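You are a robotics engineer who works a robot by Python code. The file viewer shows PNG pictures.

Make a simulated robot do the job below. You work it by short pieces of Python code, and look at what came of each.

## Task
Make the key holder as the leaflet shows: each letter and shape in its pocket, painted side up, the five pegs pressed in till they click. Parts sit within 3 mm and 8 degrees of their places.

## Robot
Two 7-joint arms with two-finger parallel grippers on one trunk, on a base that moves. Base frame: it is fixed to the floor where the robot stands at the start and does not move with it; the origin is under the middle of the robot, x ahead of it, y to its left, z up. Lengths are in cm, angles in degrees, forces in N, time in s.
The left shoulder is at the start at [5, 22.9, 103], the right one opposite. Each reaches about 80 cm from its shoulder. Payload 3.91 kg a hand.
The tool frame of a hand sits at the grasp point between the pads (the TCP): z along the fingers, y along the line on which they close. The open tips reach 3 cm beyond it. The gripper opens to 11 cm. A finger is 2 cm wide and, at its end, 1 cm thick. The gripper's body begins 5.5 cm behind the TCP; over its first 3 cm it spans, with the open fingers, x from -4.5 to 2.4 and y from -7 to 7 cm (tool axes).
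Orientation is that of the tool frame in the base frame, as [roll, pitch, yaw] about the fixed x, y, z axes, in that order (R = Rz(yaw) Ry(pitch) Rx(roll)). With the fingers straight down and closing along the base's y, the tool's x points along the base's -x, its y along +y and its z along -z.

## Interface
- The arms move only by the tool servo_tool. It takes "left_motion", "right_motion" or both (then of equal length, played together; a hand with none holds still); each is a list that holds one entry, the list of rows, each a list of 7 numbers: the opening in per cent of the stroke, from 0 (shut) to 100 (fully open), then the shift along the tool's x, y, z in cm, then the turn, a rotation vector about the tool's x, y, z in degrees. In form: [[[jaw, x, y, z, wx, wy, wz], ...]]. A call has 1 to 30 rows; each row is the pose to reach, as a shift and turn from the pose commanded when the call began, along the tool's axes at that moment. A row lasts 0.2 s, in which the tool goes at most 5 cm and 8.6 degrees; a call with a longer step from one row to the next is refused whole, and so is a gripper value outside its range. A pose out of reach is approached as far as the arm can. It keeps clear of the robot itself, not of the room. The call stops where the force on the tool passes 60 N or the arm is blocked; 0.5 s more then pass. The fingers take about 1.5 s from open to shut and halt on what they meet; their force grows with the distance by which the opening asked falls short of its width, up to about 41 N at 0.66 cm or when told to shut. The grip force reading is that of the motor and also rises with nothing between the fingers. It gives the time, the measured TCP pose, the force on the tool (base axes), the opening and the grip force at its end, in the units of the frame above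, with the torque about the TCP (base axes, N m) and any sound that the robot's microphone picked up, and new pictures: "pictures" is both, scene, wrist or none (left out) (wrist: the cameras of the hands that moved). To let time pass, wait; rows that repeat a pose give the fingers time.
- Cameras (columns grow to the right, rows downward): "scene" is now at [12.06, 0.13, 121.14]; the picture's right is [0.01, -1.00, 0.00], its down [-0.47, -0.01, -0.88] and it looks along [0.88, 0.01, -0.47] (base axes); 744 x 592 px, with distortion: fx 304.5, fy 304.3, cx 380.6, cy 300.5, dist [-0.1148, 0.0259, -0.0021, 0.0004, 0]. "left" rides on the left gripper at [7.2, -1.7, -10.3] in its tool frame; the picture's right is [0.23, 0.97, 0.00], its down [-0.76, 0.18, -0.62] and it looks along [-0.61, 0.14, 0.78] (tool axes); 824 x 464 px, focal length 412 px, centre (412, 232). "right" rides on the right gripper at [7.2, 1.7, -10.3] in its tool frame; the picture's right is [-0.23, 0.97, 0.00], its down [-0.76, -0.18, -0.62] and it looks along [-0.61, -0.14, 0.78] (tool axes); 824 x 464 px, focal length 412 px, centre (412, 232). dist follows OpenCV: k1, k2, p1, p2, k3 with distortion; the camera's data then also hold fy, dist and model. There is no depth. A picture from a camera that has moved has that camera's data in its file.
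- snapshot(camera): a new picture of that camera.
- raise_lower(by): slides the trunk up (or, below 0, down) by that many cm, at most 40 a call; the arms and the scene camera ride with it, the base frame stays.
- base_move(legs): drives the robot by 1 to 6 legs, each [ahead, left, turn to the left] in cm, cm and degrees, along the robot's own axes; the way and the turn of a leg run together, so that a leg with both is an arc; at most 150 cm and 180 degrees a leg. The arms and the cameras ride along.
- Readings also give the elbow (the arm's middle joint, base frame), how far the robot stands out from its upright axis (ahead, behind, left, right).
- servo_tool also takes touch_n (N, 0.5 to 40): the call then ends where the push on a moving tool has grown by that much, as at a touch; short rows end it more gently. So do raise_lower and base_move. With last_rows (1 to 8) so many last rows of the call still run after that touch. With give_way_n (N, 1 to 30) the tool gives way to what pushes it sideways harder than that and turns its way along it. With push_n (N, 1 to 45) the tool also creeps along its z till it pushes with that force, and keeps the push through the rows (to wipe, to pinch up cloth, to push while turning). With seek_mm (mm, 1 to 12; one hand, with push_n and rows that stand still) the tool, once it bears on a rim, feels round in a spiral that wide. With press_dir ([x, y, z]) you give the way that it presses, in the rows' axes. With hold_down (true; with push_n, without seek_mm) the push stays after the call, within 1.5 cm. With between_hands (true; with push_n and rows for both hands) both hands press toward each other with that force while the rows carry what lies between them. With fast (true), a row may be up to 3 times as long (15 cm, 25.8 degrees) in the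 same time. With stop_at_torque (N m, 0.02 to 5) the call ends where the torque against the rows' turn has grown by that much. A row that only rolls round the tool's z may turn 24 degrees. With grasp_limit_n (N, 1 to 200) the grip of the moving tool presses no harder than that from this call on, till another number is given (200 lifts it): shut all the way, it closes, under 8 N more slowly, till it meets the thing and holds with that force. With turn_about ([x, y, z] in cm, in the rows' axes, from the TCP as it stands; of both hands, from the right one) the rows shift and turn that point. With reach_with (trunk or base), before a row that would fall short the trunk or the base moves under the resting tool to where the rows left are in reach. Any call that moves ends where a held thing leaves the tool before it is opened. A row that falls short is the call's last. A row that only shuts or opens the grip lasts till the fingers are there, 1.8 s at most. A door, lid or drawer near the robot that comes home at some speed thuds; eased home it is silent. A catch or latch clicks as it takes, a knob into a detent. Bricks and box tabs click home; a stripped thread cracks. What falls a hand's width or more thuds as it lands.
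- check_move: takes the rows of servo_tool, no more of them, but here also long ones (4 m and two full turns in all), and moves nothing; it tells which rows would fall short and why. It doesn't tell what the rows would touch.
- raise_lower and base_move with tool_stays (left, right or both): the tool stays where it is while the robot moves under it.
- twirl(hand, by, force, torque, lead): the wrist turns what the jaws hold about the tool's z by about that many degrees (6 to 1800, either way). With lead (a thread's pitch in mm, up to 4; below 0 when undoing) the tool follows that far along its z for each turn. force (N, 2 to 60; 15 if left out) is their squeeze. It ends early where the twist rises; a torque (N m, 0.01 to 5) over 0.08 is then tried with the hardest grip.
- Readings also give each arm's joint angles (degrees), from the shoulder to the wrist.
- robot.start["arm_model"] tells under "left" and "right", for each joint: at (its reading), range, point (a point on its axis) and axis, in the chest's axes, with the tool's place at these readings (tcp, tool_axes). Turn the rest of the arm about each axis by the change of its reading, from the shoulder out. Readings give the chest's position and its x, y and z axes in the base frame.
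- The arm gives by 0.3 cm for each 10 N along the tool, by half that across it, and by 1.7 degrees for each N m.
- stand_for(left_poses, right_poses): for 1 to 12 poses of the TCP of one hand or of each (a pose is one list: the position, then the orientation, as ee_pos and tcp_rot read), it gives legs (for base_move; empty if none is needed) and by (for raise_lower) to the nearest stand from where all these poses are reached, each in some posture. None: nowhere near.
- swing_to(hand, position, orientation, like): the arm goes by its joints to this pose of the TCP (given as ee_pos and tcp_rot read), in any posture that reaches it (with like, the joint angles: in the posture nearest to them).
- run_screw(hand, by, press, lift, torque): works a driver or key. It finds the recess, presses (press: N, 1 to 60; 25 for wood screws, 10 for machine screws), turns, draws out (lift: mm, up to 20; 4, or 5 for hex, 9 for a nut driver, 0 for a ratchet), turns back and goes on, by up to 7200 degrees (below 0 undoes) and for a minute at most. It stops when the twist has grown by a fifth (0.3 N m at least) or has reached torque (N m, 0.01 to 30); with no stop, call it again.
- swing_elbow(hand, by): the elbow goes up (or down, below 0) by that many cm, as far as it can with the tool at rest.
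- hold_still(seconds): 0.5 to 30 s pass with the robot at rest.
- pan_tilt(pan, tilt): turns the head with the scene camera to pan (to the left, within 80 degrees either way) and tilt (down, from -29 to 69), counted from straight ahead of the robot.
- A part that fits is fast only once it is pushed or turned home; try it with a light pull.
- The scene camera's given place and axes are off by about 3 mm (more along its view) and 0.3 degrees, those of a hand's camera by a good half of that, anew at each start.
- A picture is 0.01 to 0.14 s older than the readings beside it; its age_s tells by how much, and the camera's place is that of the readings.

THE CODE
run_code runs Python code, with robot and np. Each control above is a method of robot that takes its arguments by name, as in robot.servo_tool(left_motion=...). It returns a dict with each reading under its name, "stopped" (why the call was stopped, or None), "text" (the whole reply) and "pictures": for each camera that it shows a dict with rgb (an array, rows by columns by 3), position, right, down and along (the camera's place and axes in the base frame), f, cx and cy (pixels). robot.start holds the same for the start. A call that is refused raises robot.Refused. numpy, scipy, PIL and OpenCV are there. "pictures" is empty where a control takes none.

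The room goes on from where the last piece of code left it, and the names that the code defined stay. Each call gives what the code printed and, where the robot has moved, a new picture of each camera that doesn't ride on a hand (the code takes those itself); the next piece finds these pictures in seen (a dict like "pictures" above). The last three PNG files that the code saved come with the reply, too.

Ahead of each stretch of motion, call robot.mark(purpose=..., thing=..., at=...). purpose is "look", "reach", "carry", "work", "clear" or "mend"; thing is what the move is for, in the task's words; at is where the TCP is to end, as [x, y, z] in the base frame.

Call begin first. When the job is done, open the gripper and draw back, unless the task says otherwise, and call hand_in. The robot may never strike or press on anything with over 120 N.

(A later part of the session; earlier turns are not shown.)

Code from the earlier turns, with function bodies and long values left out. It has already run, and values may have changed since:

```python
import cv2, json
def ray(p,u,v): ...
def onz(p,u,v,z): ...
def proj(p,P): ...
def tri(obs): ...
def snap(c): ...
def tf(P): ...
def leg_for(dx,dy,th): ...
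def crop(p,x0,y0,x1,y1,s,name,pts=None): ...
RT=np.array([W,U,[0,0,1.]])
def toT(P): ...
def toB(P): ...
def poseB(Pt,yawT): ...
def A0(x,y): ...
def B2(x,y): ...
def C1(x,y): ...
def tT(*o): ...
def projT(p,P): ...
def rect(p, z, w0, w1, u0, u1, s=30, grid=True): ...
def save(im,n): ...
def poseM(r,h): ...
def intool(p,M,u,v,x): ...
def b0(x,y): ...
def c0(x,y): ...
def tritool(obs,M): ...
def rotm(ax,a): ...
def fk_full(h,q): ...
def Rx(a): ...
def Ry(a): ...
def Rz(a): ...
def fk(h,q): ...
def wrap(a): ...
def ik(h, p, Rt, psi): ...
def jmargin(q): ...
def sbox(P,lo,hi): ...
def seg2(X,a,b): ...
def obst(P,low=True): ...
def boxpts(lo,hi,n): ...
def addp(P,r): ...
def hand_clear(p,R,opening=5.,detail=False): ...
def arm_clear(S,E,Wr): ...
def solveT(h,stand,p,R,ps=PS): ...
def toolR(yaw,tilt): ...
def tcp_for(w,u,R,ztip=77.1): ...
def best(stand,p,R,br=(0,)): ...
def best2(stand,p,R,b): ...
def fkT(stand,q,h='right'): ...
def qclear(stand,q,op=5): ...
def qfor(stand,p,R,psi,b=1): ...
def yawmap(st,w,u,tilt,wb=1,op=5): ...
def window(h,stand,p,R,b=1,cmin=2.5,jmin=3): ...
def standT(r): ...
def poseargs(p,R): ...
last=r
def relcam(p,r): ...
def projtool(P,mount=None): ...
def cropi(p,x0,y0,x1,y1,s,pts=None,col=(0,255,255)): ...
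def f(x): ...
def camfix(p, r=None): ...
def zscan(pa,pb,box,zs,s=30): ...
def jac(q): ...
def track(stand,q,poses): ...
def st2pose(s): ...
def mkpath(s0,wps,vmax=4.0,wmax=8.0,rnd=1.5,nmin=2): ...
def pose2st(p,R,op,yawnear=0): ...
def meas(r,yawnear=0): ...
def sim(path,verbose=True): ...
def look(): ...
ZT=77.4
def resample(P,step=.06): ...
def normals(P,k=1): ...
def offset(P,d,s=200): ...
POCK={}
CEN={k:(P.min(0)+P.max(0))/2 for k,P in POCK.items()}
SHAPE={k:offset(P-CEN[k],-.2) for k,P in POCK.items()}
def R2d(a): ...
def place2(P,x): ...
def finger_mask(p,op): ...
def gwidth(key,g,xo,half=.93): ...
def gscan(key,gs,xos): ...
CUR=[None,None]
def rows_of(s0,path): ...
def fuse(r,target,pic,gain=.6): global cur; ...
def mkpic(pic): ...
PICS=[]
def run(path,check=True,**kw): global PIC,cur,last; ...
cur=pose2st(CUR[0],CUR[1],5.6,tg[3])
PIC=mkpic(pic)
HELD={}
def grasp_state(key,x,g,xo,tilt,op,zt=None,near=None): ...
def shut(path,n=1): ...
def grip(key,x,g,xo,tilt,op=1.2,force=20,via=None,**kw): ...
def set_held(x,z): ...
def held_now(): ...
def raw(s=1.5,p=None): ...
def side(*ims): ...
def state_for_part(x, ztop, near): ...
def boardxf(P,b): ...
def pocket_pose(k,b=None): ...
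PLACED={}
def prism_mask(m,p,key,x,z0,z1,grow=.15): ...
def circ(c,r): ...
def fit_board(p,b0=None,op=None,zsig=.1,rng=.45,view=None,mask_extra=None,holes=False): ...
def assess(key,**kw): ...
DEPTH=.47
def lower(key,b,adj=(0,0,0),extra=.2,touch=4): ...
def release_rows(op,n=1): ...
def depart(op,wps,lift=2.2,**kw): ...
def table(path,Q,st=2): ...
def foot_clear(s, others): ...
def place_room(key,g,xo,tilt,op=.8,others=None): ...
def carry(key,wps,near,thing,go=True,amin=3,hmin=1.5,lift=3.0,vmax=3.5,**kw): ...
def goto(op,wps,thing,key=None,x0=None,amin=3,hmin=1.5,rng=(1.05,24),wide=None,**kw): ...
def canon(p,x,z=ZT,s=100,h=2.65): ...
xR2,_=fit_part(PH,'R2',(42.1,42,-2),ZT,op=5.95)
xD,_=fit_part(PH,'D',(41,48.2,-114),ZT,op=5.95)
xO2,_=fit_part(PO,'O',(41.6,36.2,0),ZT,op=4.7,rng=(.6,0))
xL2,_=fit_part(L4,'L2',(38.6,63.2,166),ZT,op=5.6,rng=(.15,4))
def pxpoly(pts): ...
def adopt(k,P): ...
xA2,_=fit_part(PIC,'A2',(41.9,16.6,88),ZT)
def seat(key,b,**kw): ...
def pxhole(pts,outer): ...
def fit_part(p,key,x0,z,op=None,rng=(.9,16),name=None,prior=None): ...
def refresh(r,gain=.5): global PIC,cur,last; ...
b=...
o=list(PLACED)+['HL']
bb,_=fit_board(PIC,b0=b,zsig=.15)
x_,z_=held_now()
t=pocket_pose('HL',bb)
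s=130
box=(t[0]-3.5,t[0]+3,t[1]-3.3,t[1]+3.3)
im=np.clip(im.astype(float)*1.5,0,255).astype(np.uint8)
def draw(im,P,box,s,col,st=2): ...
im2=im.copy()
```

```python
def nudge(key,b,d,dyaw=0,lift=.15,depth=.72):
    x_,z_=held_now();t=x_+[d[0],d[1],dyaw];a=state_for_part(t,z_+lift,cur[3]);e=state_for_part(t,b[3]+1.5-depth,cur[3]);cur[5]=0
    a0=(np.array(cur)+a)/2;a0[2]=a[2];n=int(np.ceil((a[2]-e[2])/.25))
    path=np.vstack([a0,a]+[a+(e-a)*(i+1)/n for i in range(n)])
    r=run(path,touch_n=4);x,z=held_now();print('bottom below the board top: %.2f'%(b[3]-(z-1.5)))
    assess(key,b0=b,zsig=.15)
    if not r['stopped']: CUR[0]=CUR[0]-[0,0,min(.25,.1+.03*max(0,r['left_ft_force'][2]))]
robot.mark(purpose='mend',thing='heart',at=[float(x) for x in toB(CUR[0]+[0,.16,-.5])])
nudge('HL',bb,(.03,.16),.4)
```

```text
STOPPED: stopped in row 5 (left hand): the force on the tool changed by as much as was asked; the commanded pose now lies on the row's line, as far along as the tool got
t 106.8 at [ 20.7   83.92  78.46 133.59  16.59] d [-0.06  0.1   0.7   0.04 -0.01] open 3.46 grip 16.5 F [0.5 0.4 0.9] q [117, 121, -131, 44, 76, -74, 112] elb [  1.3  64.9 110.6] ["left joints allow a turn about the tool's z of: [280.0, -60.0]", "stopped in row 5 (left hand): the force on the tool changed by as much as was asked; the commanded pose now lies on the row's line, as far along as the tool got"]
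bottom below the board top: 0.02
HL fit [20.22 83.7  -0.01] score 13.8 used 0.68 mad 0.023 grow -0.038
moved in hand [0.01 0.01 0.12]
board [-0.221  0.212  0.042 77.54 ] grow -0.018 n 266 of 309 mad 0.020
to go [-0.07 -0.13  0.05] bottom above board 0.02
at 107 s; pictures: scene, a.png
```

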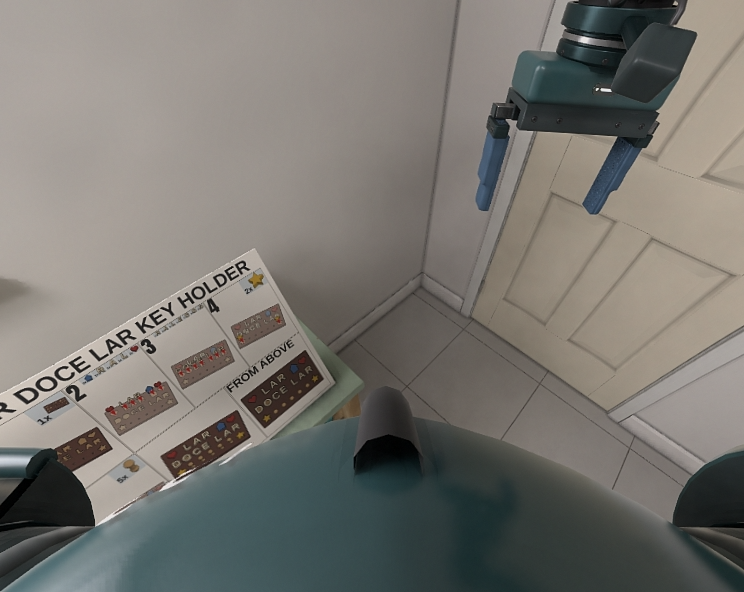

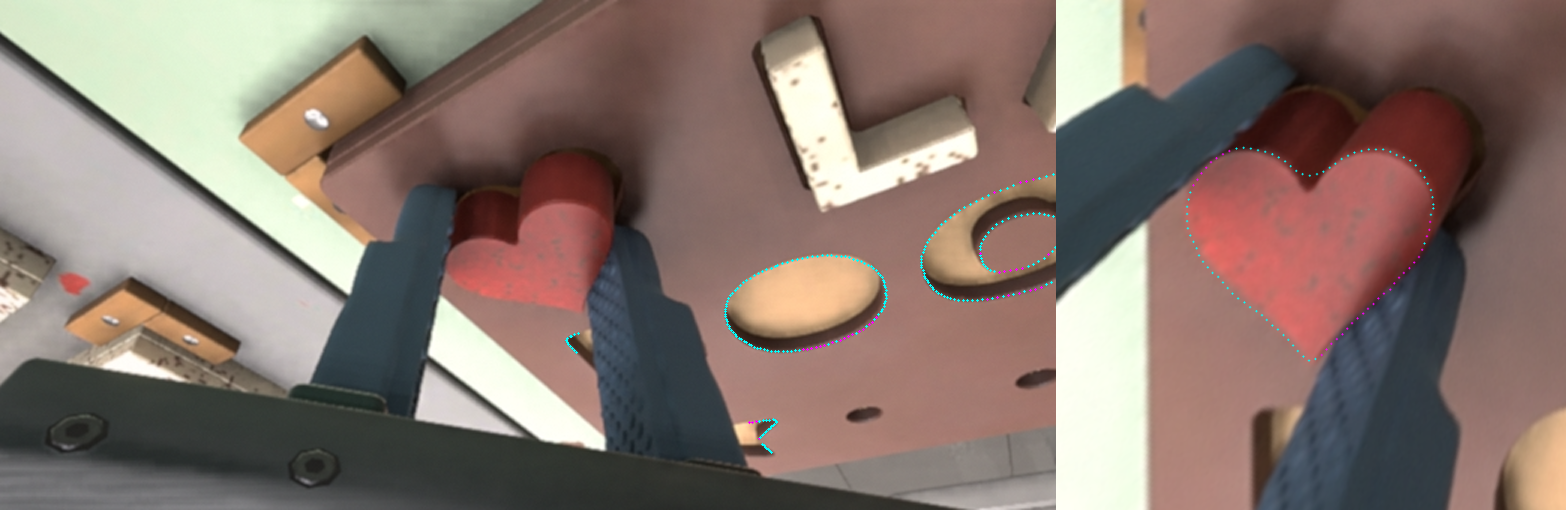

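```python
pp=[p for p,r in PICS if abs(p['tcp'][1]-77.28)<.05 and p['tcp'][2]<81.2][0]
ph=[p for p,r in PICS if abs(p['tcp'][1]-6.7)<.4 and p['tcp'][2]>83][0]
bL=np.array([-0.089,0.11,0.018,77.6]);s=130;h=2.7
a=canon(pp,pocket_pose('HL',bL),bL[3],s,h);c=canon(ph,(43.36,6.02,-160.21),ZT,s,h);c=np.clip(c*1.6,0,255).astype(np.uint8)
bx=(-h,h,-h,h)
for im in (a,c): draw(im,POCK['HL']-CEN['HL'],bx,s,(0,255,255),1);draw(im,SHAPE['HL'],bx,s,(255,255,0),1)
save(np.hstack([a,c]),'b.png')
bb,_=fit_board(PIC,b0=bb,zsig=.15);x_,z_=held_now()
t=pocket_pose('HL',bb);box=(t[0]-3.5,t[0]+3,t[1]-3.3,t[1]+3.3)
im=rect(PIC,bb[3],*box,s,False);im=np.clip(im.astype(float)*1.5,0,255).astype(np.uint8)
im2=im.copy();draw(im2,boardxf(POCK['HL'],bb),box,s,(0,255,255),1);draw(im2,place2(SHAPE['HL'],x_),box,s,(255,255,0),1)
save(np.hstack([im,im2])[:,100:1650],'a.png')
for p,r in PICS[-3:]: print(r['left_ft_force'],r['left_torque'])
```

```text
board [-0.221  0.212  0.042 77.54 ] grow -0.018 n 266 of 309 mad 0.020
[-0.2, -0.3, -0.7] [-0.02, 0.01, -0.01]
[1.3, -0.2, -0.5] [0.01, -0.01, 0.01]
[0.6, -0.1, 0.9] [0.01, -0.03, 0.01]
at 107 s; pictures: b.png, a.png
```

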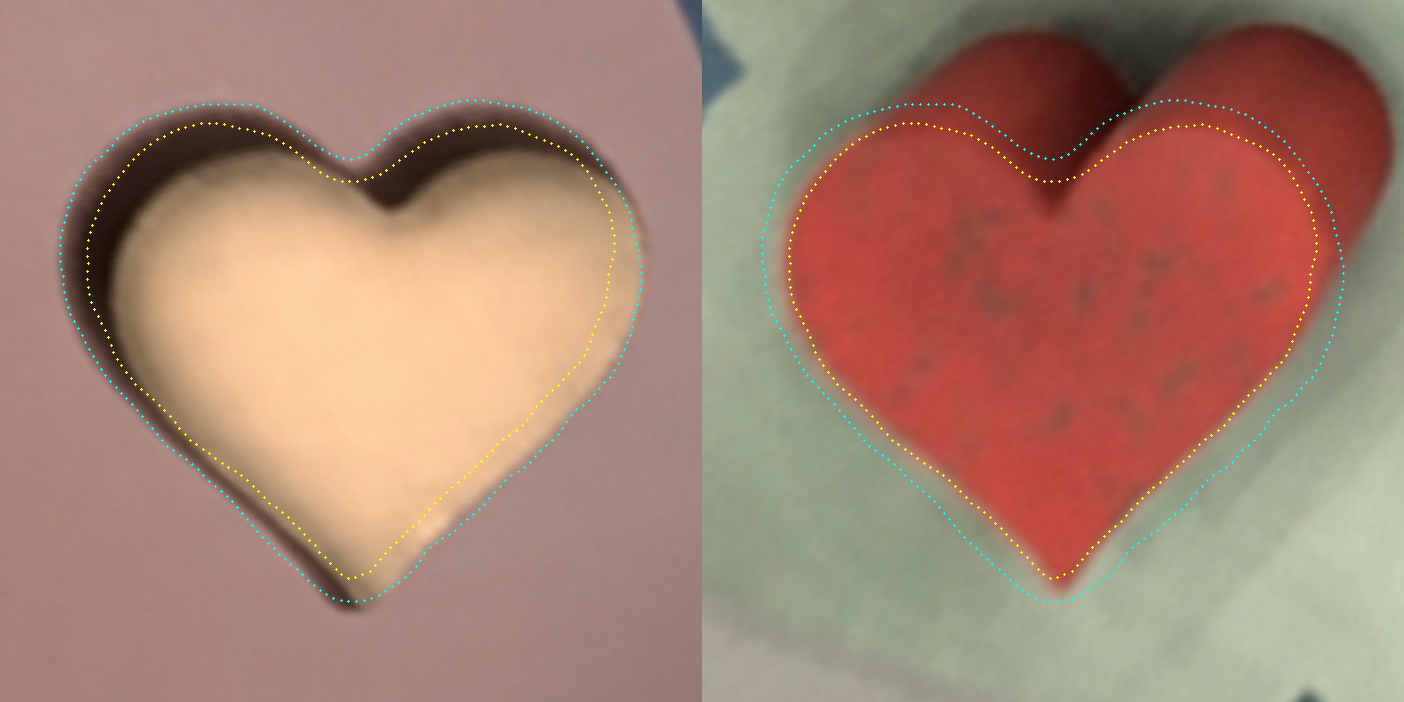

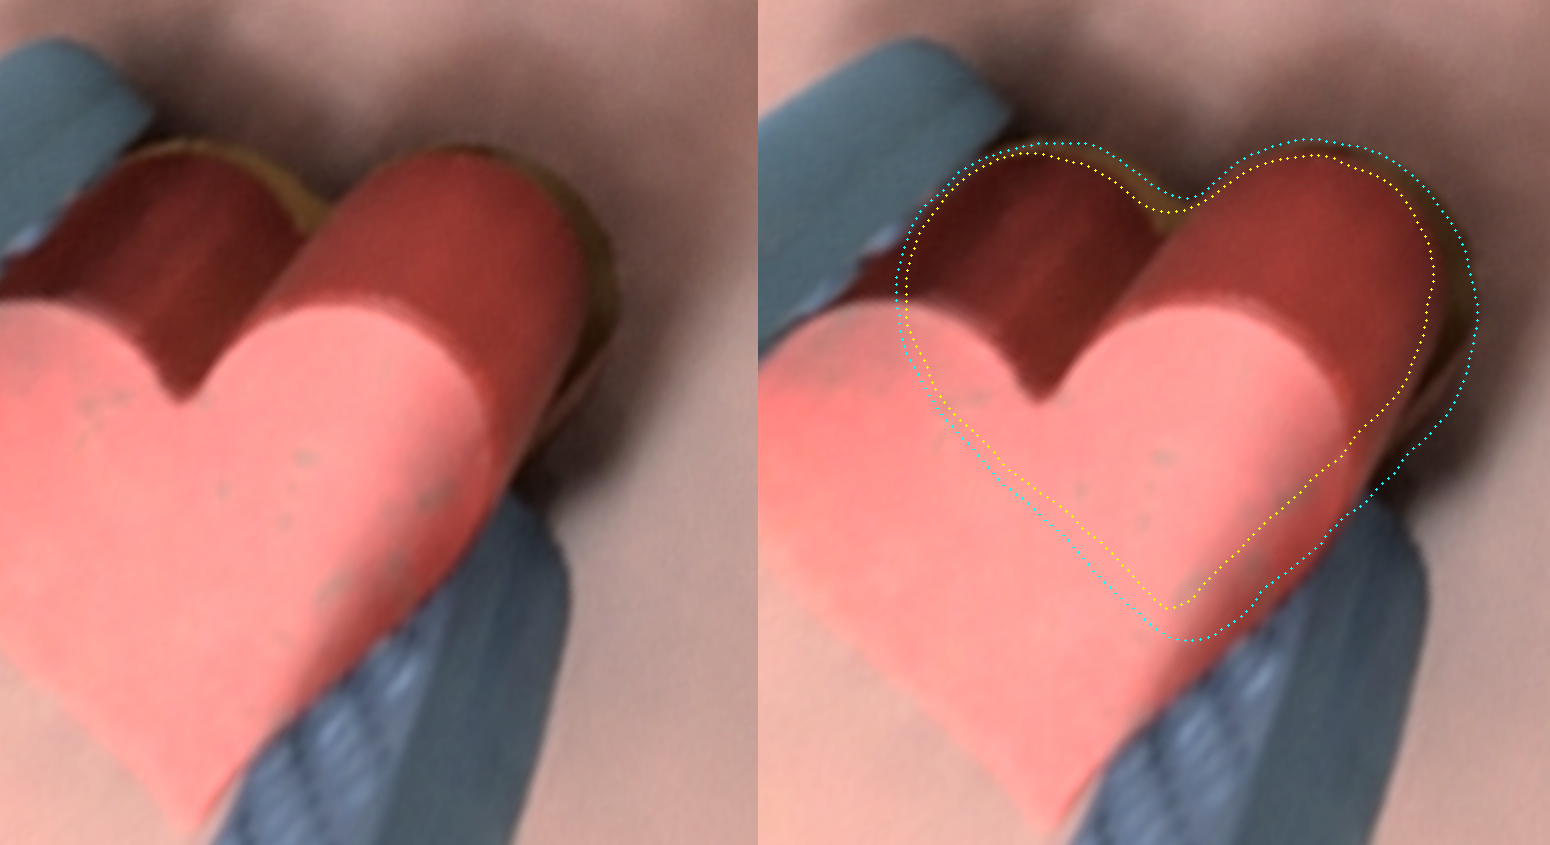

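```python
nudge('HL',bb,(-.065,-.115),0,lift=0.0)
```

```text
STOPPED: stopped in row 5 (left hand): the force on the tool changed by as much as was asked; the commanded pose now lies on the row's line, as far along as the tool got
t 108.3 at [ 20.57  83.63  78.44 133.63  16.61] d [-0.06 -0.18  0.72  0.04  0.02] open 3.46 grip 17.2 F [-0.3 -0.6  0.8] q [116, 121, -130, 46, 76, -74, 113] elb [  0.6  65.1 110.6] ["left joints allow a turn about the tool's z of: [280.0, -60.0]", "stopped in row 5 (left hand): the force on the tool changed by as much as was asked; the commanded pose now lies on the row's line, as far along as the tool got"]
bottom below the board top: 0.01
HL fit [20.05 83.38  1.27] score 10.6 used 0.72 mad 0.042 grow -0.038
moved in hand [-0.04 -0.02  1.24]
board [-0.281  0.127  0.038 77.572] grow -0.021 n 247 of 287 mad 0.021
to go [ 0.04  0.1  -1.23] bottom above board -0.04
at 108 s; pictures: scene, a.png
```

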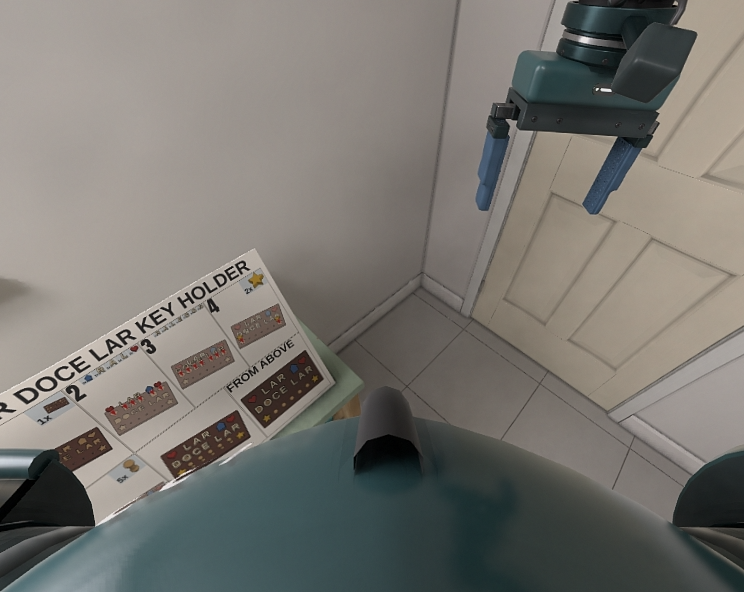

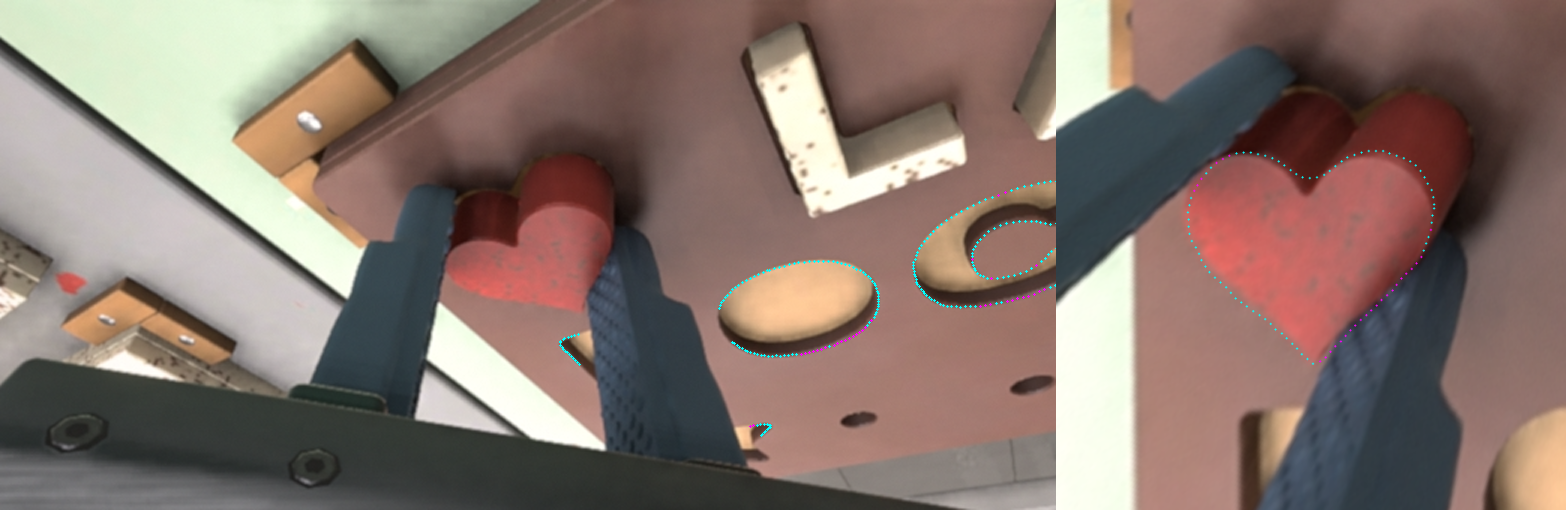

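```python
def slide_in(key,b,d,n=4,still=6,push=3):
    s=cur.copy();s[5]=0;path=np.array([s+np.r_[np.array(d)*min(1,(i+1)/n),0,0,0,0] for i in range(n+still)])
    rows=rows_of(cur,path);pd=[float(v) for v in CUR[1].T@[0,0,-1.]]
    r=robot.servo_tool(left_motion=[rows],push_n=push,press_dir=pd)
    return after(r,key,b)
def after(r,key,b):
    global last,cur,PIC
    last=r;pic=snap('left');fuse(r,None,pic);cur=pose2st(CUR[0],CUR[1],0,cur[3]);PIC=mkpic(pic);PICS.append((PIC,r))
    print([l for l in r['text'].split('\n') if not l.startswith(('clock','left_','right_','trunk','robot x','stands out','chest','head pan','left joints'))],r['stopped'],cur.round(2),(RT@r['left_ft_force']).round(1),r['left_grip_width'])
    if key: return assess(key,b0=b,zsig=.15)
bb=np.array([-0.281,0.127,0.038,77.572])
bb=slide_in('HL',bb,(.04,.10))
```

```text
[] None [ 20.56  83.84  78.14 133.55  16.66   0.  ] [-2.  -2.   2.4] 3.46
HL fit [20.05 83.64  0.05] score 9.9 used 0.72 mad 0.045 grow -0.047
moved in hand [ 0.    0.04 -1.13]
board [-0.26   0.188  0.017 77.641] grow -0.018 n 262 of 308 mad 0.021
to go [ 0.07 -0.1  -0.04] bottom above board -0.40
at 111 s; pictures: scene, a.png
```

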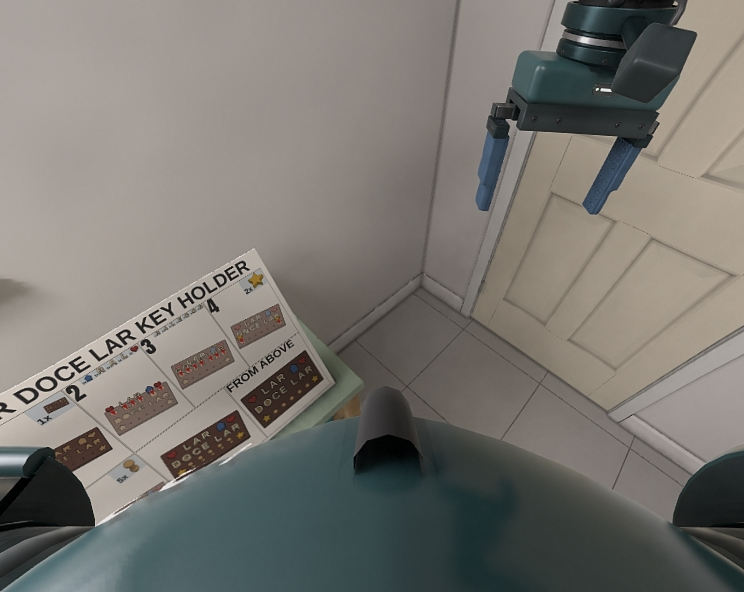

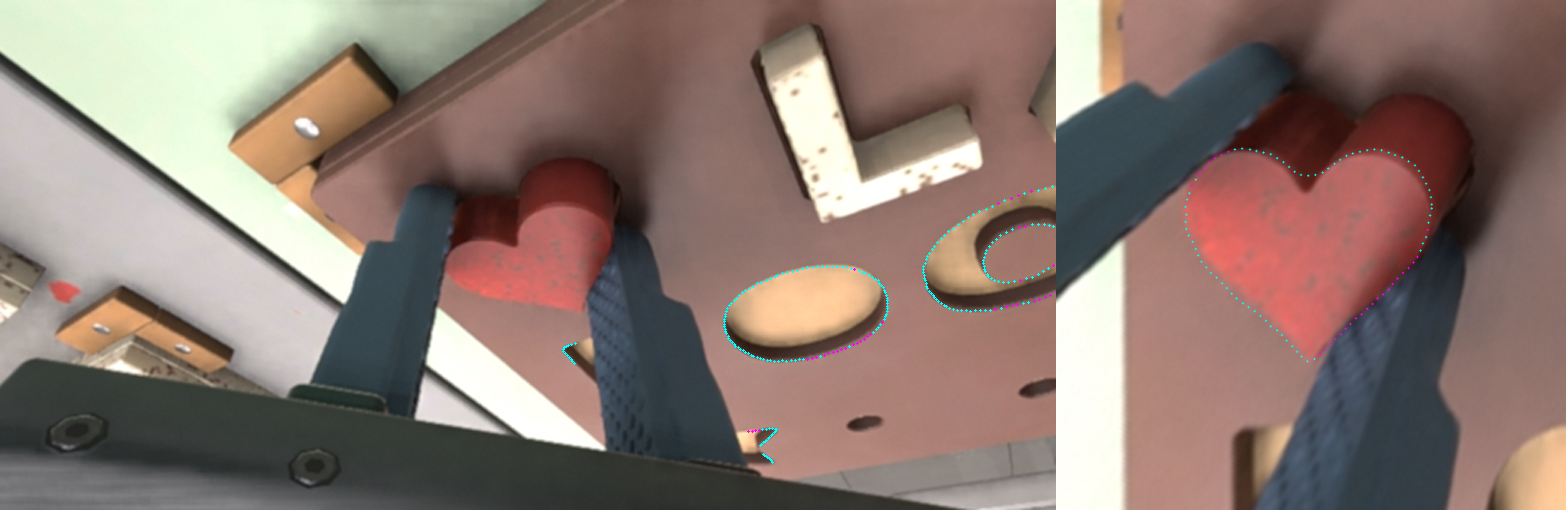

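```python
CUR[0]=CUR[0]+[.03,.03,-.12]
s,_=grasp_state('L2',xL2,0,.35,-14,1.4,near=160);print(s)
hv=s.copy();hv[2]=79.7;hv[0]-=.6
wps=[(23,80,82.3,140,9,3.6),(31.5,68,81.3,160,-11,2.4),hv]
path=np.vstack([depart(4.3,wps,vmax=3.5),mkpath(hv,[s],vmax=1.6)]);ac,hc,e,Q=sim(path);table(path,Q,1)
print(robot.check_move(left_motion=[rows_of(cur,path)])['text'])
```

```text
[ 38.027  62.343  76.792 166.002 -14.      2.24 ]
rows 15 arm clear 10.5@14 hand clear 2.6@10 sill err 0.02 jm 4 q [ 136.  118. -142.   63.   79.  -59.  166.] elbow [  4.3  62.3 107.5]
0 [ 20.6  83.8  78.1 133.5  16.7   4.3] [ 118.  121. -132.   44.   76.  -73.  112.] elb [  1.  65. 110.] arm 17.6 hand 13.0 sill
1 [ 20.8  83.5  79.6 134.   16.1   4.2] [ 114.  121. -128.   47.   77.  -75.  113.] elb [  1.  65. 111.] arm 17.7 hand 12.9 sill
2 [ 22.1  81.5  81.5 137.5  11.9   3.9] [ 111.  122. -121.   52.   78.  -78.  118.] elb [ -0.  66. 112.] arm 17.5 hand 12.5 sill
3 [ 24.   78.5  82.1 142.4   6.6   3.5] [ 111.  124. -118.   57.   80.  -79.  125.] elb [ -1.  66. 112.] arm 17.1 hand 10.9 sill
4 [ 26.1  75.6  81.9 147.3   1.7   3.2] [ 114.  124. -118.   60.   81.  -78.  132.] elb [ -1.  66. 111.] arm 16.6 hand 9.1 sill
5 [ 28.2  72.7  81.7 152.2  -3.2   2.9] [ 116.  125. -118.   64.   81.  -75.  140.] elb [ -1.  66. 110.] arm 16.3 hand 7.6 sill
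6 [ 30.2  69.8  81.4 157.   -8.    2.6] [ 119.  126. -119.   69.   81.  -72.  149.] elb [ -1.  65. 109.] arm 16.0 hand 6.3 sill
7 [ 32.4  67.1  81.  160.8 -11.3   2.4] [ 121.  126. -122.   71.   79.  -69.  156.] elb [ -1.  65. 109.] arm 15.1 hand 4.8 sill
8 [ 34.8  64.8  80.4 163.4 -12.7   2.3] [ 125.  123. -127.   70.   79.  -66.  162.] elb [  1.  64. 108.] arm 13.3 hand 3.4 sill
9 [ 36.6  63.2  79.9 165.1 -13.6   2.3] [ 128.  121. -131.   69.   78.  -64.  166.] elb [  2.  64. 108.] arm 11.9 hand 2.7 sill
10 [ 37.4  62.3  79.7 166.  -14.    2.2] [ 130.  119. -134.   69.   78.  -63.  168.] elb [  3.  63. 108.] arm 11.2 hand 2.6 sill
11 [ 37.5  62.3  79.2 166.  -14.    2.2] [ 131.  119. -135.   68.   78.  -62.  168.] elb [  3.  63. 108.] arm 11.1 hand 3.0 sill
12 [ 37.8  62.3  78.1 166.  -14.    2.2] [ 133.  119. -138.   66.   79.  -61.  167.] elb [  4.  63. 108.] arm 10.8 hand 4.0 sill
13 [ 37.9  62.3  77.2 166.  -14.    2.2] [ 135.  118. -141.   64.   79.  -60.  166.] elb [  4.  62. 108.] arm 10.6 hand 4.7 wall
14 [ 38.   62.3  76.8 166.  -14.    2.2] [ 136.  118. -142.   63.   79.  -59.  166.] elb [  4.  62. 107.] arm 10.5 hand 4.6 wall
14 [ 38.   62.3  76.8 166.  -14.    2.2] [ 136.  118. -142.   63.   79.  -59.  166.] elb [  4.  62. 107.] arm 10.5 hand 4.6 wall
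every row is in reach
at 111 s; pictures: scene
```

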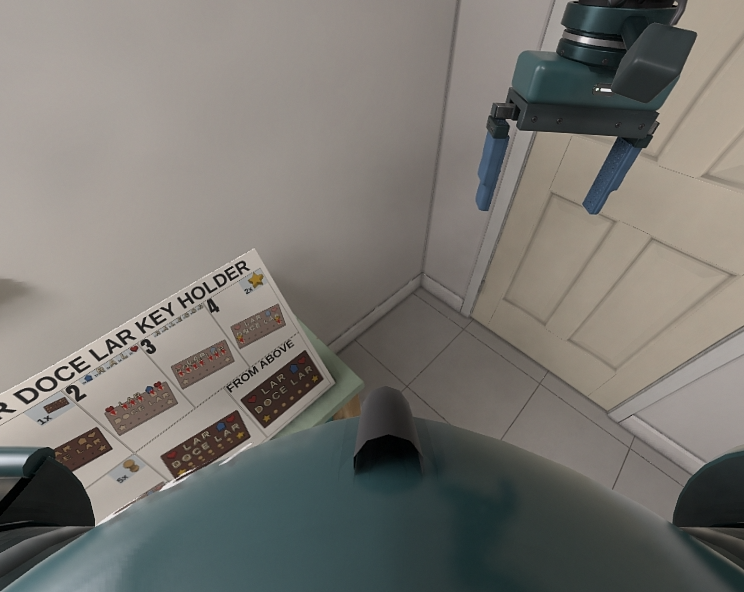

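```python
x=goto(4.3,wps,'letter L','L2',xL2,rng=(.45,8))
```

```text
rows 11 arm clear 11.2@10 hand clear 2.6@10 sill err 0.02 jm 4 q [ 130.  119. -134.   69.   78.  -63.  168.] elbow [  3.1  63.3 108.4]
t 113.1 at [ 37.52  62.42  79.76 165.92 -13.75] d [ 0.16  0.12  0.1  -0.08  0.25] open 2.29 grip 0.0 F [ 0.1  0.1 -0.7] q [130, 119, -133, 69, 78, -64, 168] elb [  3.3  63.3 108.3] ["left joints allow a turn about the tool's z of: [340.0, 0.0]"]
L2 fit [ 38.41  63.22 166.18] score 35.0 used 1.00 mad 0.016 grow 0.014
at 113 s; pictures: scene, a.png
```

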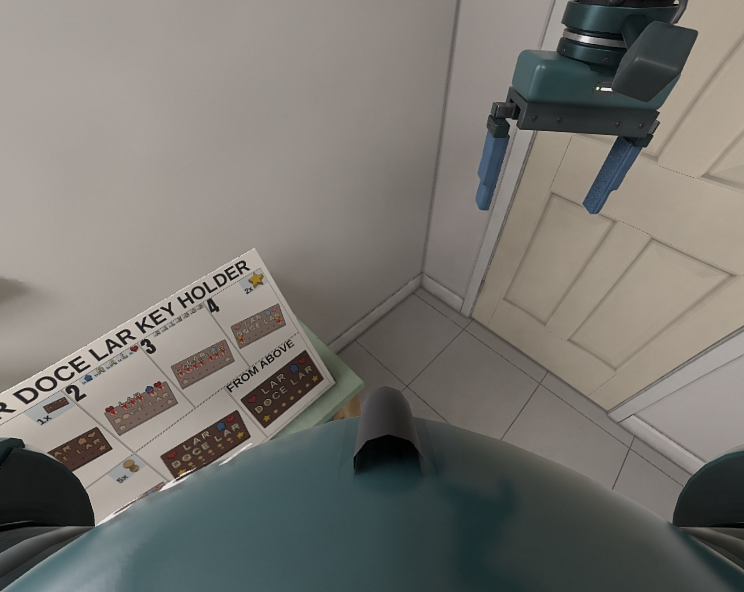

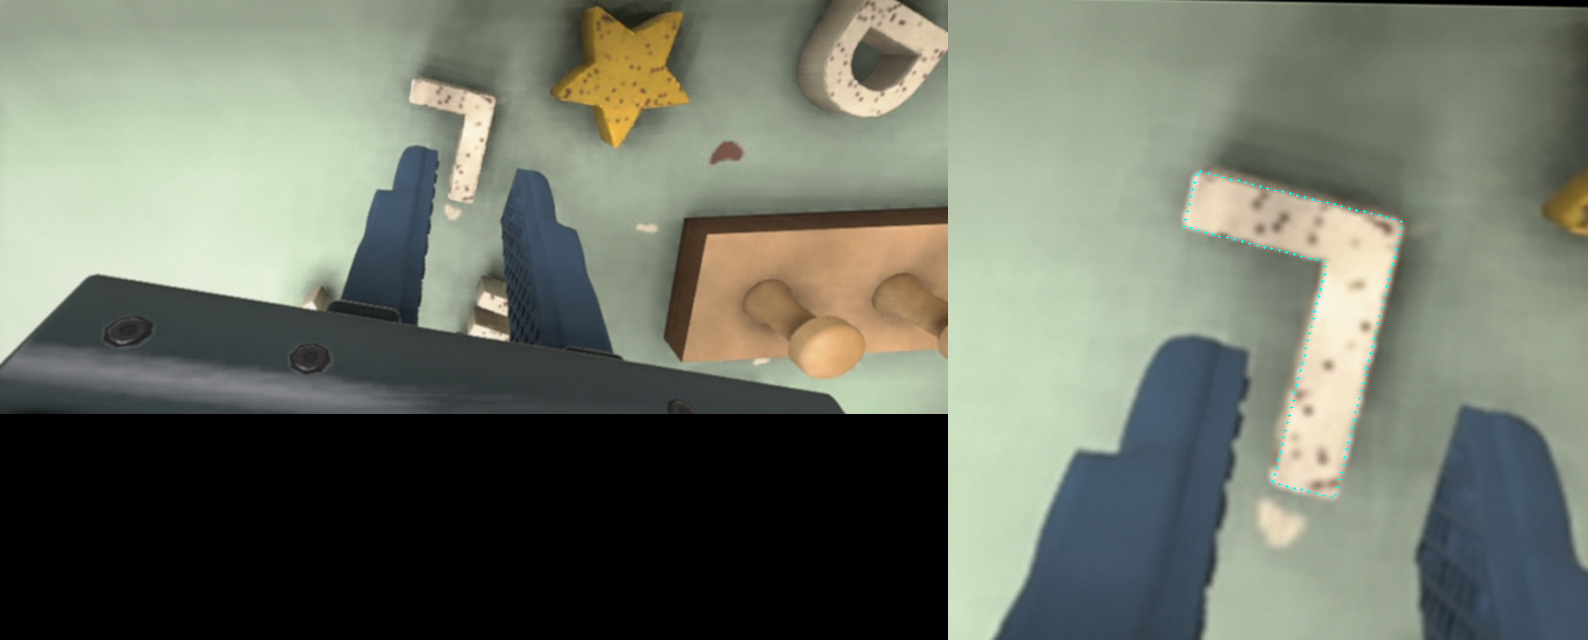

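```python
PL2=PIC
ZB=77.6;BOARD=np.array([-.05,.12,0,ZB])
def carry(key,wps,near,thing,go=True,amin=3,hmin=1.5,lift=3.0,vmax=3.5,hov=1.3,**kw):
    h=state_for_part(pocket_pose(key),ZB+hov+1.5,near);cur[5]=0;tl=cur[4]
    up=cur.copy();up[2]+=lift;up[:2]-=R2d(cur[3])@[np.tan(np.radians(tl))*lift,0]
    W_=[up]+[np.array([w[0],w[1],w[2],w[3],tl if len(w)<5 else w[4],0.]) for w in wps]
    pre=h.copy();pre[2]+=1.0;pre2=h.copy();pre2[2]+=2.4;pre2[:2]+=(W_[-1][:2]-h[:2])/max(1,np.linalg.norm(W_[-1][:2]-h[:2]))*.8;pre2[3]+=np.clip((W_[-1][3]-h[3])*.2,-4,4)
    path=np.vstack([mkpath(cur,W_+[pre2,pre],vmax=vmax,**kw),(pre+h)/2,h]);ac,hc,e,Q=sim(path)
    if not go or not(ac>amin and hc>hmin and e<.2 and len(path)<=30): table(path,Q);print('NOT RUN');return None
    robot.mark(purpose='carry',thing=thing,at=[float(x) for x in toB(st2pose(h)[0])])
    run(path);return assess(key)
def lower(key,b,adj=(0,0,0),extra=.2,touch=4):
    t=pocket_pose(key,b)+np.array(adj);a=state_for_part(t,b[3]+1.5+.45,cur[3]);e=state_for_part(t,b[3]+1.5-DEPTH-extra,cur[3])
    cur[5]=0;n=int(np.ceil((a[2]-e[2])/.28));m=max(3,int(abs(a[3]-cur[3])/2)+1)
    path=np.vstack([cur+(a-cur)*(i+1)/m for i in range(m)]+[a+(e-a)*(i+1)/n for i in range(n)]);ac,hc,er,_=sim(path,False);assert ac>1 and hc>.3 and er<.2,(ac,hc,er)
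    r=run(path,touch_n=touch);x,z=held_now();print('bottom below the board top: %.2f'%(b[3]-(z-1.5)),'xy off',(x-t).round(2));return r
im=grip('L2',x,0,.35,-14,op=1.1);save(im,'b.png')
assert abs(last['left_grip_width']-HELD['width'])<.3
b=carry('L2',[(32,64,81,140),(22,65.5,82.5,65)],0,'letter L',lift=2.2)
```

```text
target [ 37.84  62.37  76.79 166.18 -14.     1.94] width 0.84
rows 4 arm clear 10.7@3 hand clear 3.0@0 sill err 0.02 jm 4 q [ 136.  119. -142.   64.   79.  -59.  166.] elbow [  4.1  62.5 107.4]
t 115.2 at [ 37.82  62.34  76.72 166.22 -14.23] d [-0.04 -0.04 -0.12  0.04 -0.23] open 0.79 grip 30.3 F [-1.   0.5  0.6] q [135, 119, -141, 64, 79, -59, 166] elb [  3.8  62.7 107.3] ["left joints allow a turn about the tool's z of: [340.0, -10.0]"]
L2 fit [ 38.52  63.15 165.94] score 20.3 used 0.59 mad 0.015 grow -0.006
rows 25 arm clear 11.4@0 hand clear 3.8@1 sill err 0.02 jm 6 q [ 103.  135. -123.   96.   80.  -82.   10.] elbow [ -7.5  67.2 112.7]
t 120.5 at [ 14.57  64.    79.75   0.5  -14.41] d [-0.08  0.1   0.04  0.22 -0.18] open 0.79 grip 29.9 F [-0.8  1.2 -0.8] q [102, 135, -123, 96, 80, -82, 10] elb [ -7.1  67.2 112.7] ["left joints allow a turn about the tool's z of: [180.0, -170.0]"]
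L2 fit [14.03 63.05  0.72] score 20.8 used 0.61 mad 0.020 grow 0.038
moved in hand [-0.06  0.01  0.5 ]
board [-0.073  0.079  0.066 77.573] grow -0.025 n 714 of 741 mad 0.020
to go [ 0.09 -0.12 -0.65] bottom above board 1.35
at 121 s; pictures: scene, b.png, a.png
```

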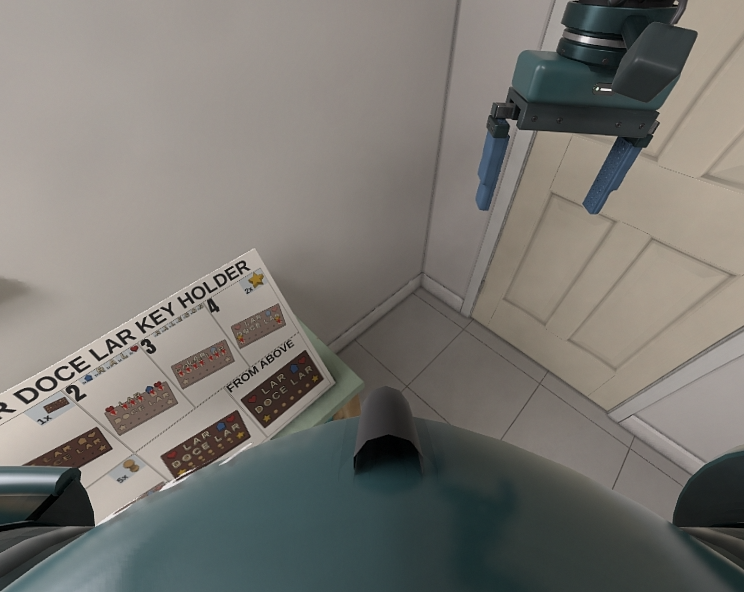

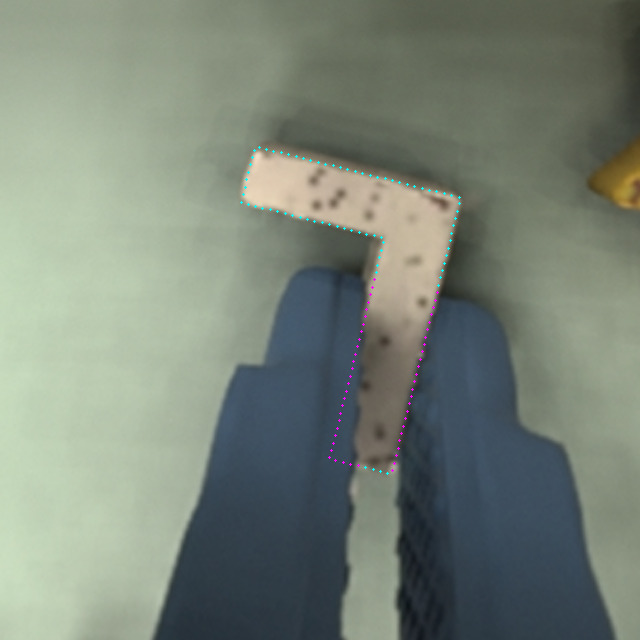

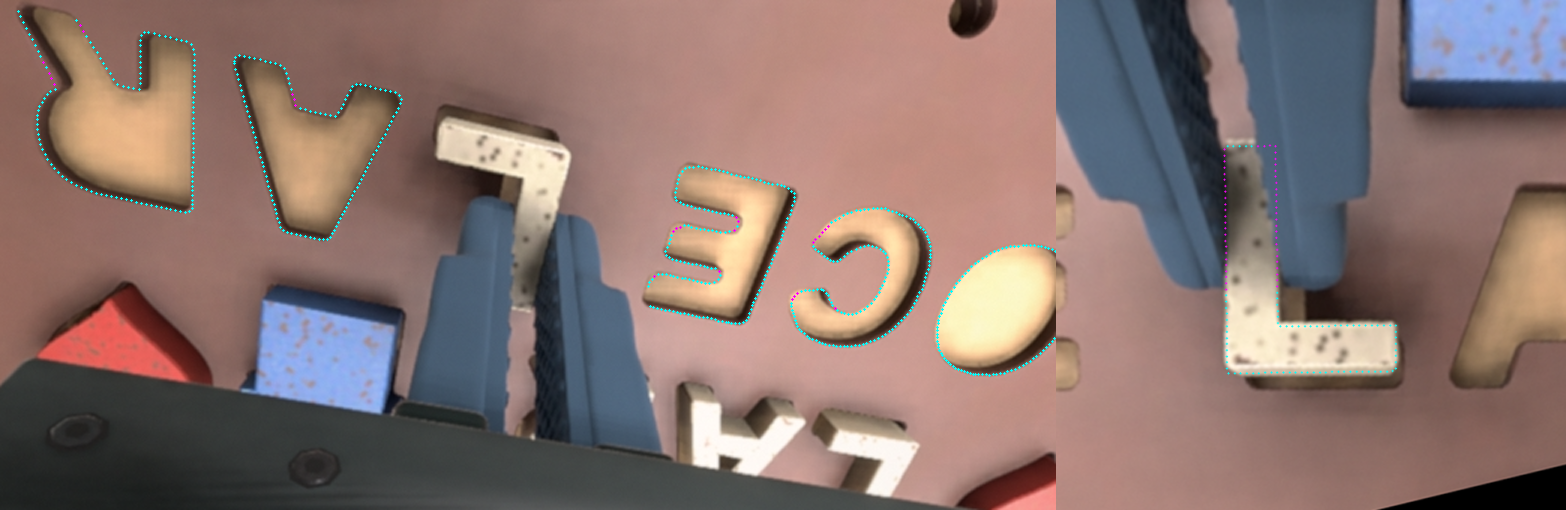

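```python
x_,z_=held_now();set_held(x_+[.055,0,-.3],z_)
PB2=PIC;bB2=b.copy()
seat('L2',b)
```

```text
STOPPED: stopped in row 8 (left hand): the force on the tool changed by as much as was asked; the commanded pose now lies on the row's line, as far along as the tool got
t 122.7 at [ 14.6   63.77  78.08  -0.   -14.1 ] d [-0.01 -0.12  0.36 -0.14  0.31] open 0.79 grip 29.8 F [-0.6  0.5  1.1] q [104, 134, -126, 95, 80, -79, 10] elb [ -7.1  66.8 112.1] ["left joints allow a turn about the tool's z of: [180.0, -170.0]", "stopped in row 8 (left hand): the force on the tool changed by as much as was asked; the commanded pose now lies on the row's line, as far along as the tool got"]
bottom below the board top: 0.31 xy off [-0.02 -0.11 -0.14]
L2 fit [14.1  62.81 -0.83] score 19.4 used 0.68 mad 0.012 grow 0.013
moved in hand [-0.   -0.02 -0.75]
board [-0.08   0.038  0.074 77.552] grow -0.023 n 650 of 673 mad 0.020
to go [0.01 0.09 0.9 ] bottom above board -0.29
at 123 s; pictures: scene, a.png
```

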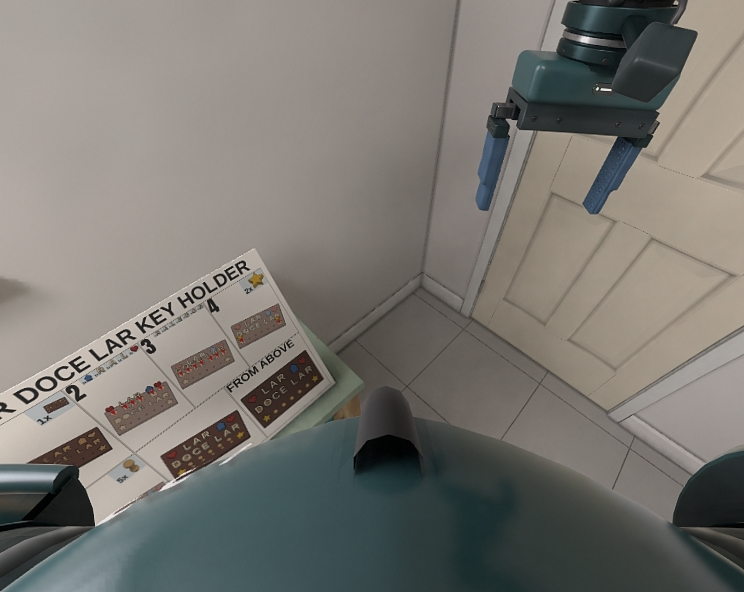

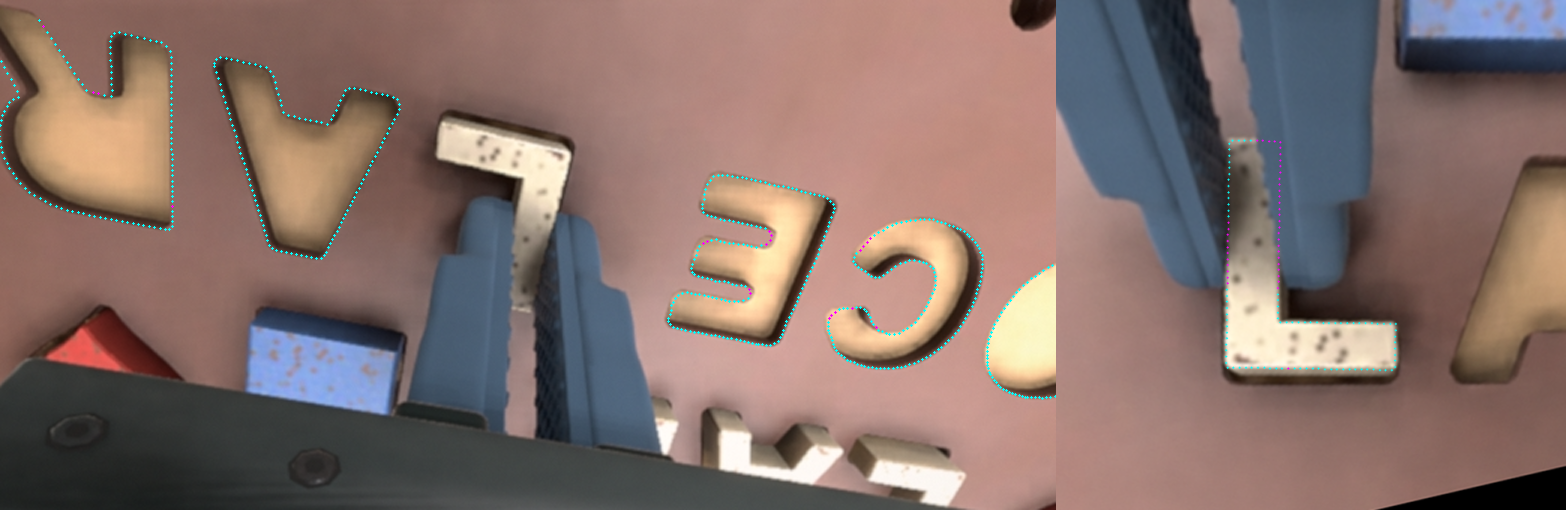

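```python
s,_=grasp_state('R2',xR2,0,.6,17,1.1,near=0);print(s)
hv=s.copy();hv[2]=80.4;hv[:2]-=R2d(s[3])@[1.2,0]
wps=[(18,63,83.5,0,-9,2.5),(32,56,86,-2,6,4.4),(38.5,45.5,85.5,-3,16,4.4),hv]
x=goto(1.7,wps,'letter R','R2',xR2,rng=(.45,8),vmax=3.6,hmin=1.8)
```

```text
[42.66  42.018 76.842 -3.28  17.     4.379]
rows 14 arm clear 4.5@12 hand clear 2.9@13 sill err 0.01 jm 4 q [ 109.   88. -143.   84.   80.  -44.   45.] elbow [ 14.2  56.9 117.6]
t 125.8 at [41.55 42.11 80.28 -3.19 16.58] d [ 0.17  0.03 -0.2   0.09 -0.42] open 4.41 grip 0.1 F [ 0.6  0.2 -0.4] q [105, 88, -138, 84, 81, -45, 44] elb [ 14.3  56.8 117.1] ["left joints allow a turn about the tool's z of: [210.0, -120.0]"]
R2 fit [41.86 41.79 -3.93] score 32.9 used 1.00 mad 0.017 grow 0.013
at 126 s; pictures: scene, a.png
```

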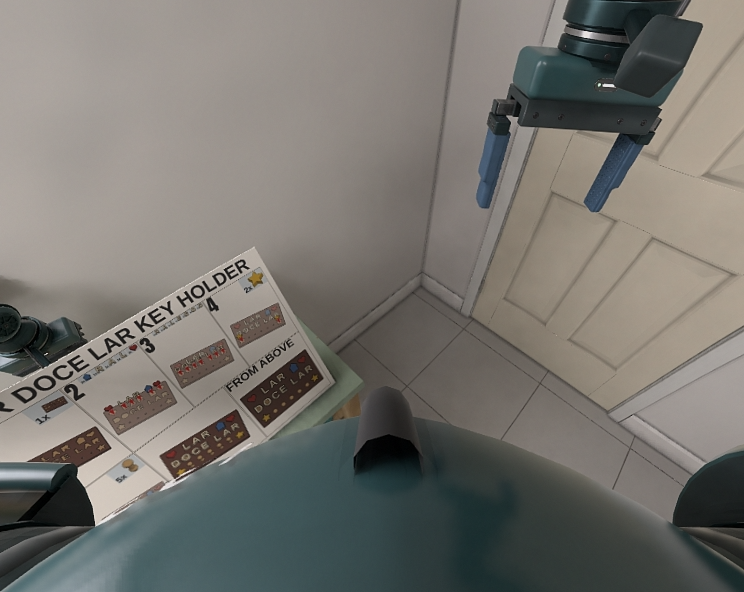

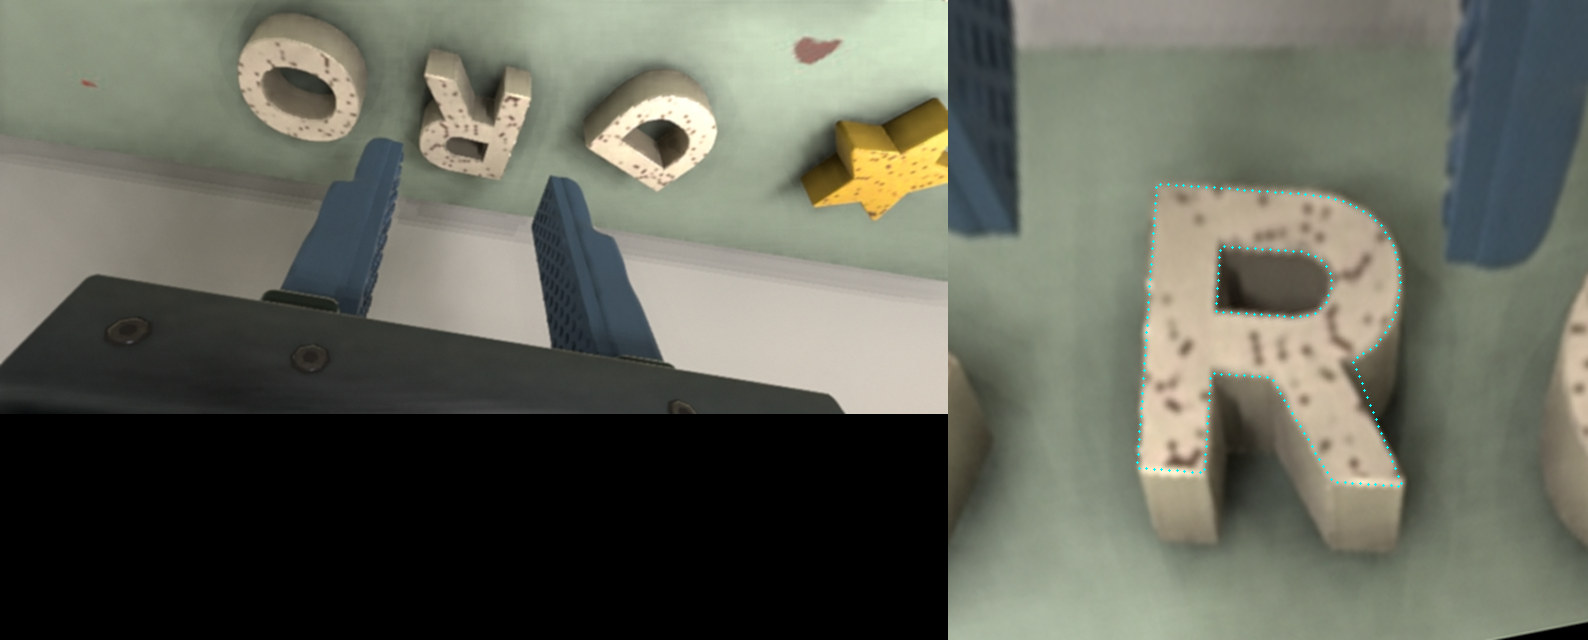

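```python
PR2=PIC
xD,_=fit_part(PIC,'D',xD,ZT,rng=(.45,8));xO,imO=fit_part(PIC,'O',(41.5,36.1,86),ZT,rng=(.45,12))
s,_=grasp_state('R2',x,0,.7,17,1.0);print(foot_clear(s,{'O':place2(SHAPE['O'],xO),'D':place2(SHAPE['D'],xD)}))
im=grip('R2',x,0,.7,17,op=1.0);save(side(im,imO),'b.png')
assert abs(last['left_grip_width']-HELD['width'])<.3
wps=[(39,47,85.5,-3,15),(33,57,86,-2,14),(19,57.5,83.5,0,17)]
carry('R2',wps,0,'letter R',go=False)
```

```text
D fit [  40.78   48.42 -113.53] score 30.8 used 0.99 mad 0.019 grow 0.001
O fit [41.5  36.14 91.1 ] score 34.4 used 0.98 mad 0.031 grow 0.014
{'O': 0.72, 'D': 1.0}
target [42.56 41.85 76.84 -3.93 17.    4.28] width 3.28
rows 4 arm clear 4.1@3 hand clear 2.0@1 sill err 0.01 jm 6 q [  99.   81. -141.   78.   87.  -35.   43.] elbow [ 16.4  54.  117.3]
t 127.9 at [42.58 41.79 76.89 -4.12 16.98] d [ 0.03 -0.09  0.07 -0.2  -0.02] open 3.2 grip 19.6 F [-0.4  0.3  0.2] q [95, 82, -137, 78, 87, -36, 43] elb [ 16.2  54.4 116.9] ["left joints allow a turn about the tool's z of: [210.0, -120.0]"]
R2 fit [41.89 41.77 -4.97] score 24.5 used 0.80 mad 0.020 grow 0.009
rows 16 arm clear 4.1@0 hand clear 1.1@13 leaf err 0.01 jm 1 q [  91.  145. -129.  129.   49.  -49.   44.] elbow [-13.7  67.4 116. ]
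0 [42.1 41.9 78.4 -4.1 17.   0. ] [  99.   85. -136.   80.   84.  -40.   43.] elb [ 15.  55. 117.] arm 4.1 hand 2.2 sill
2 [40.  45.1 83.5 -3.4 15.7  0. ] [ 106.   99. -128.   89.   78.  -56.   38.] elb [ 10.  60. 116.] arm 5.0 hand 3.1 sill
4 [36.9 50.5 85.7 -2.6 14.6  0. ] [ 107.  111. -120.   94.   75.  -64.   30.] elb [  5.  64. 114.] arm 6.6 hand 3.7 pegs
6 [33.1 56.2 85.9 -2.  14.2  0. ] [ 105.  122. -115.   97.   75.  -66.   22.] elb [ -0.  66. 113.] arm 8.7 hand 3.9 pegs
8 [26.6 57.2 84.9 -1.1 15.4  0. ] [ 102.  134. -115.  109.   70.  -64.   25.] elb [ -7.  67. 113.] arm 8.6 hand 5.5 pegs
10 [20.  57.3 83.6 -0.1 16.8  0. ] [  99.  146. -117.  121.   64.  -60.   27.] elb [-13.  67. 113.] arm 10.8 hand 4.7 leaf
12 [15.5 54.4 81.7  0.7 17.   0. ] [  89.  146. -125.  129.   54.  -50.   41.] elb [-14.  67. 117.] arm 11.1 hand 1.7 leaf
14 [14.8 53.8 80.4  0.8 17.   0. ] [  90.  146. -128.  129.   50.  -49.   44.] elb [-14.  67. 116.] arm 10.7 hand 1.2 leaf
15 [14.8 53.8 79.9  0.8 17.   0. ] [  91.  145. -129.  129.   49.  -49.   44.] elb [-14.  67. 116.] arm 10.5 hand 1.2 leaf
NOT RUN
at 128 s; pictures: scene, b.png
```

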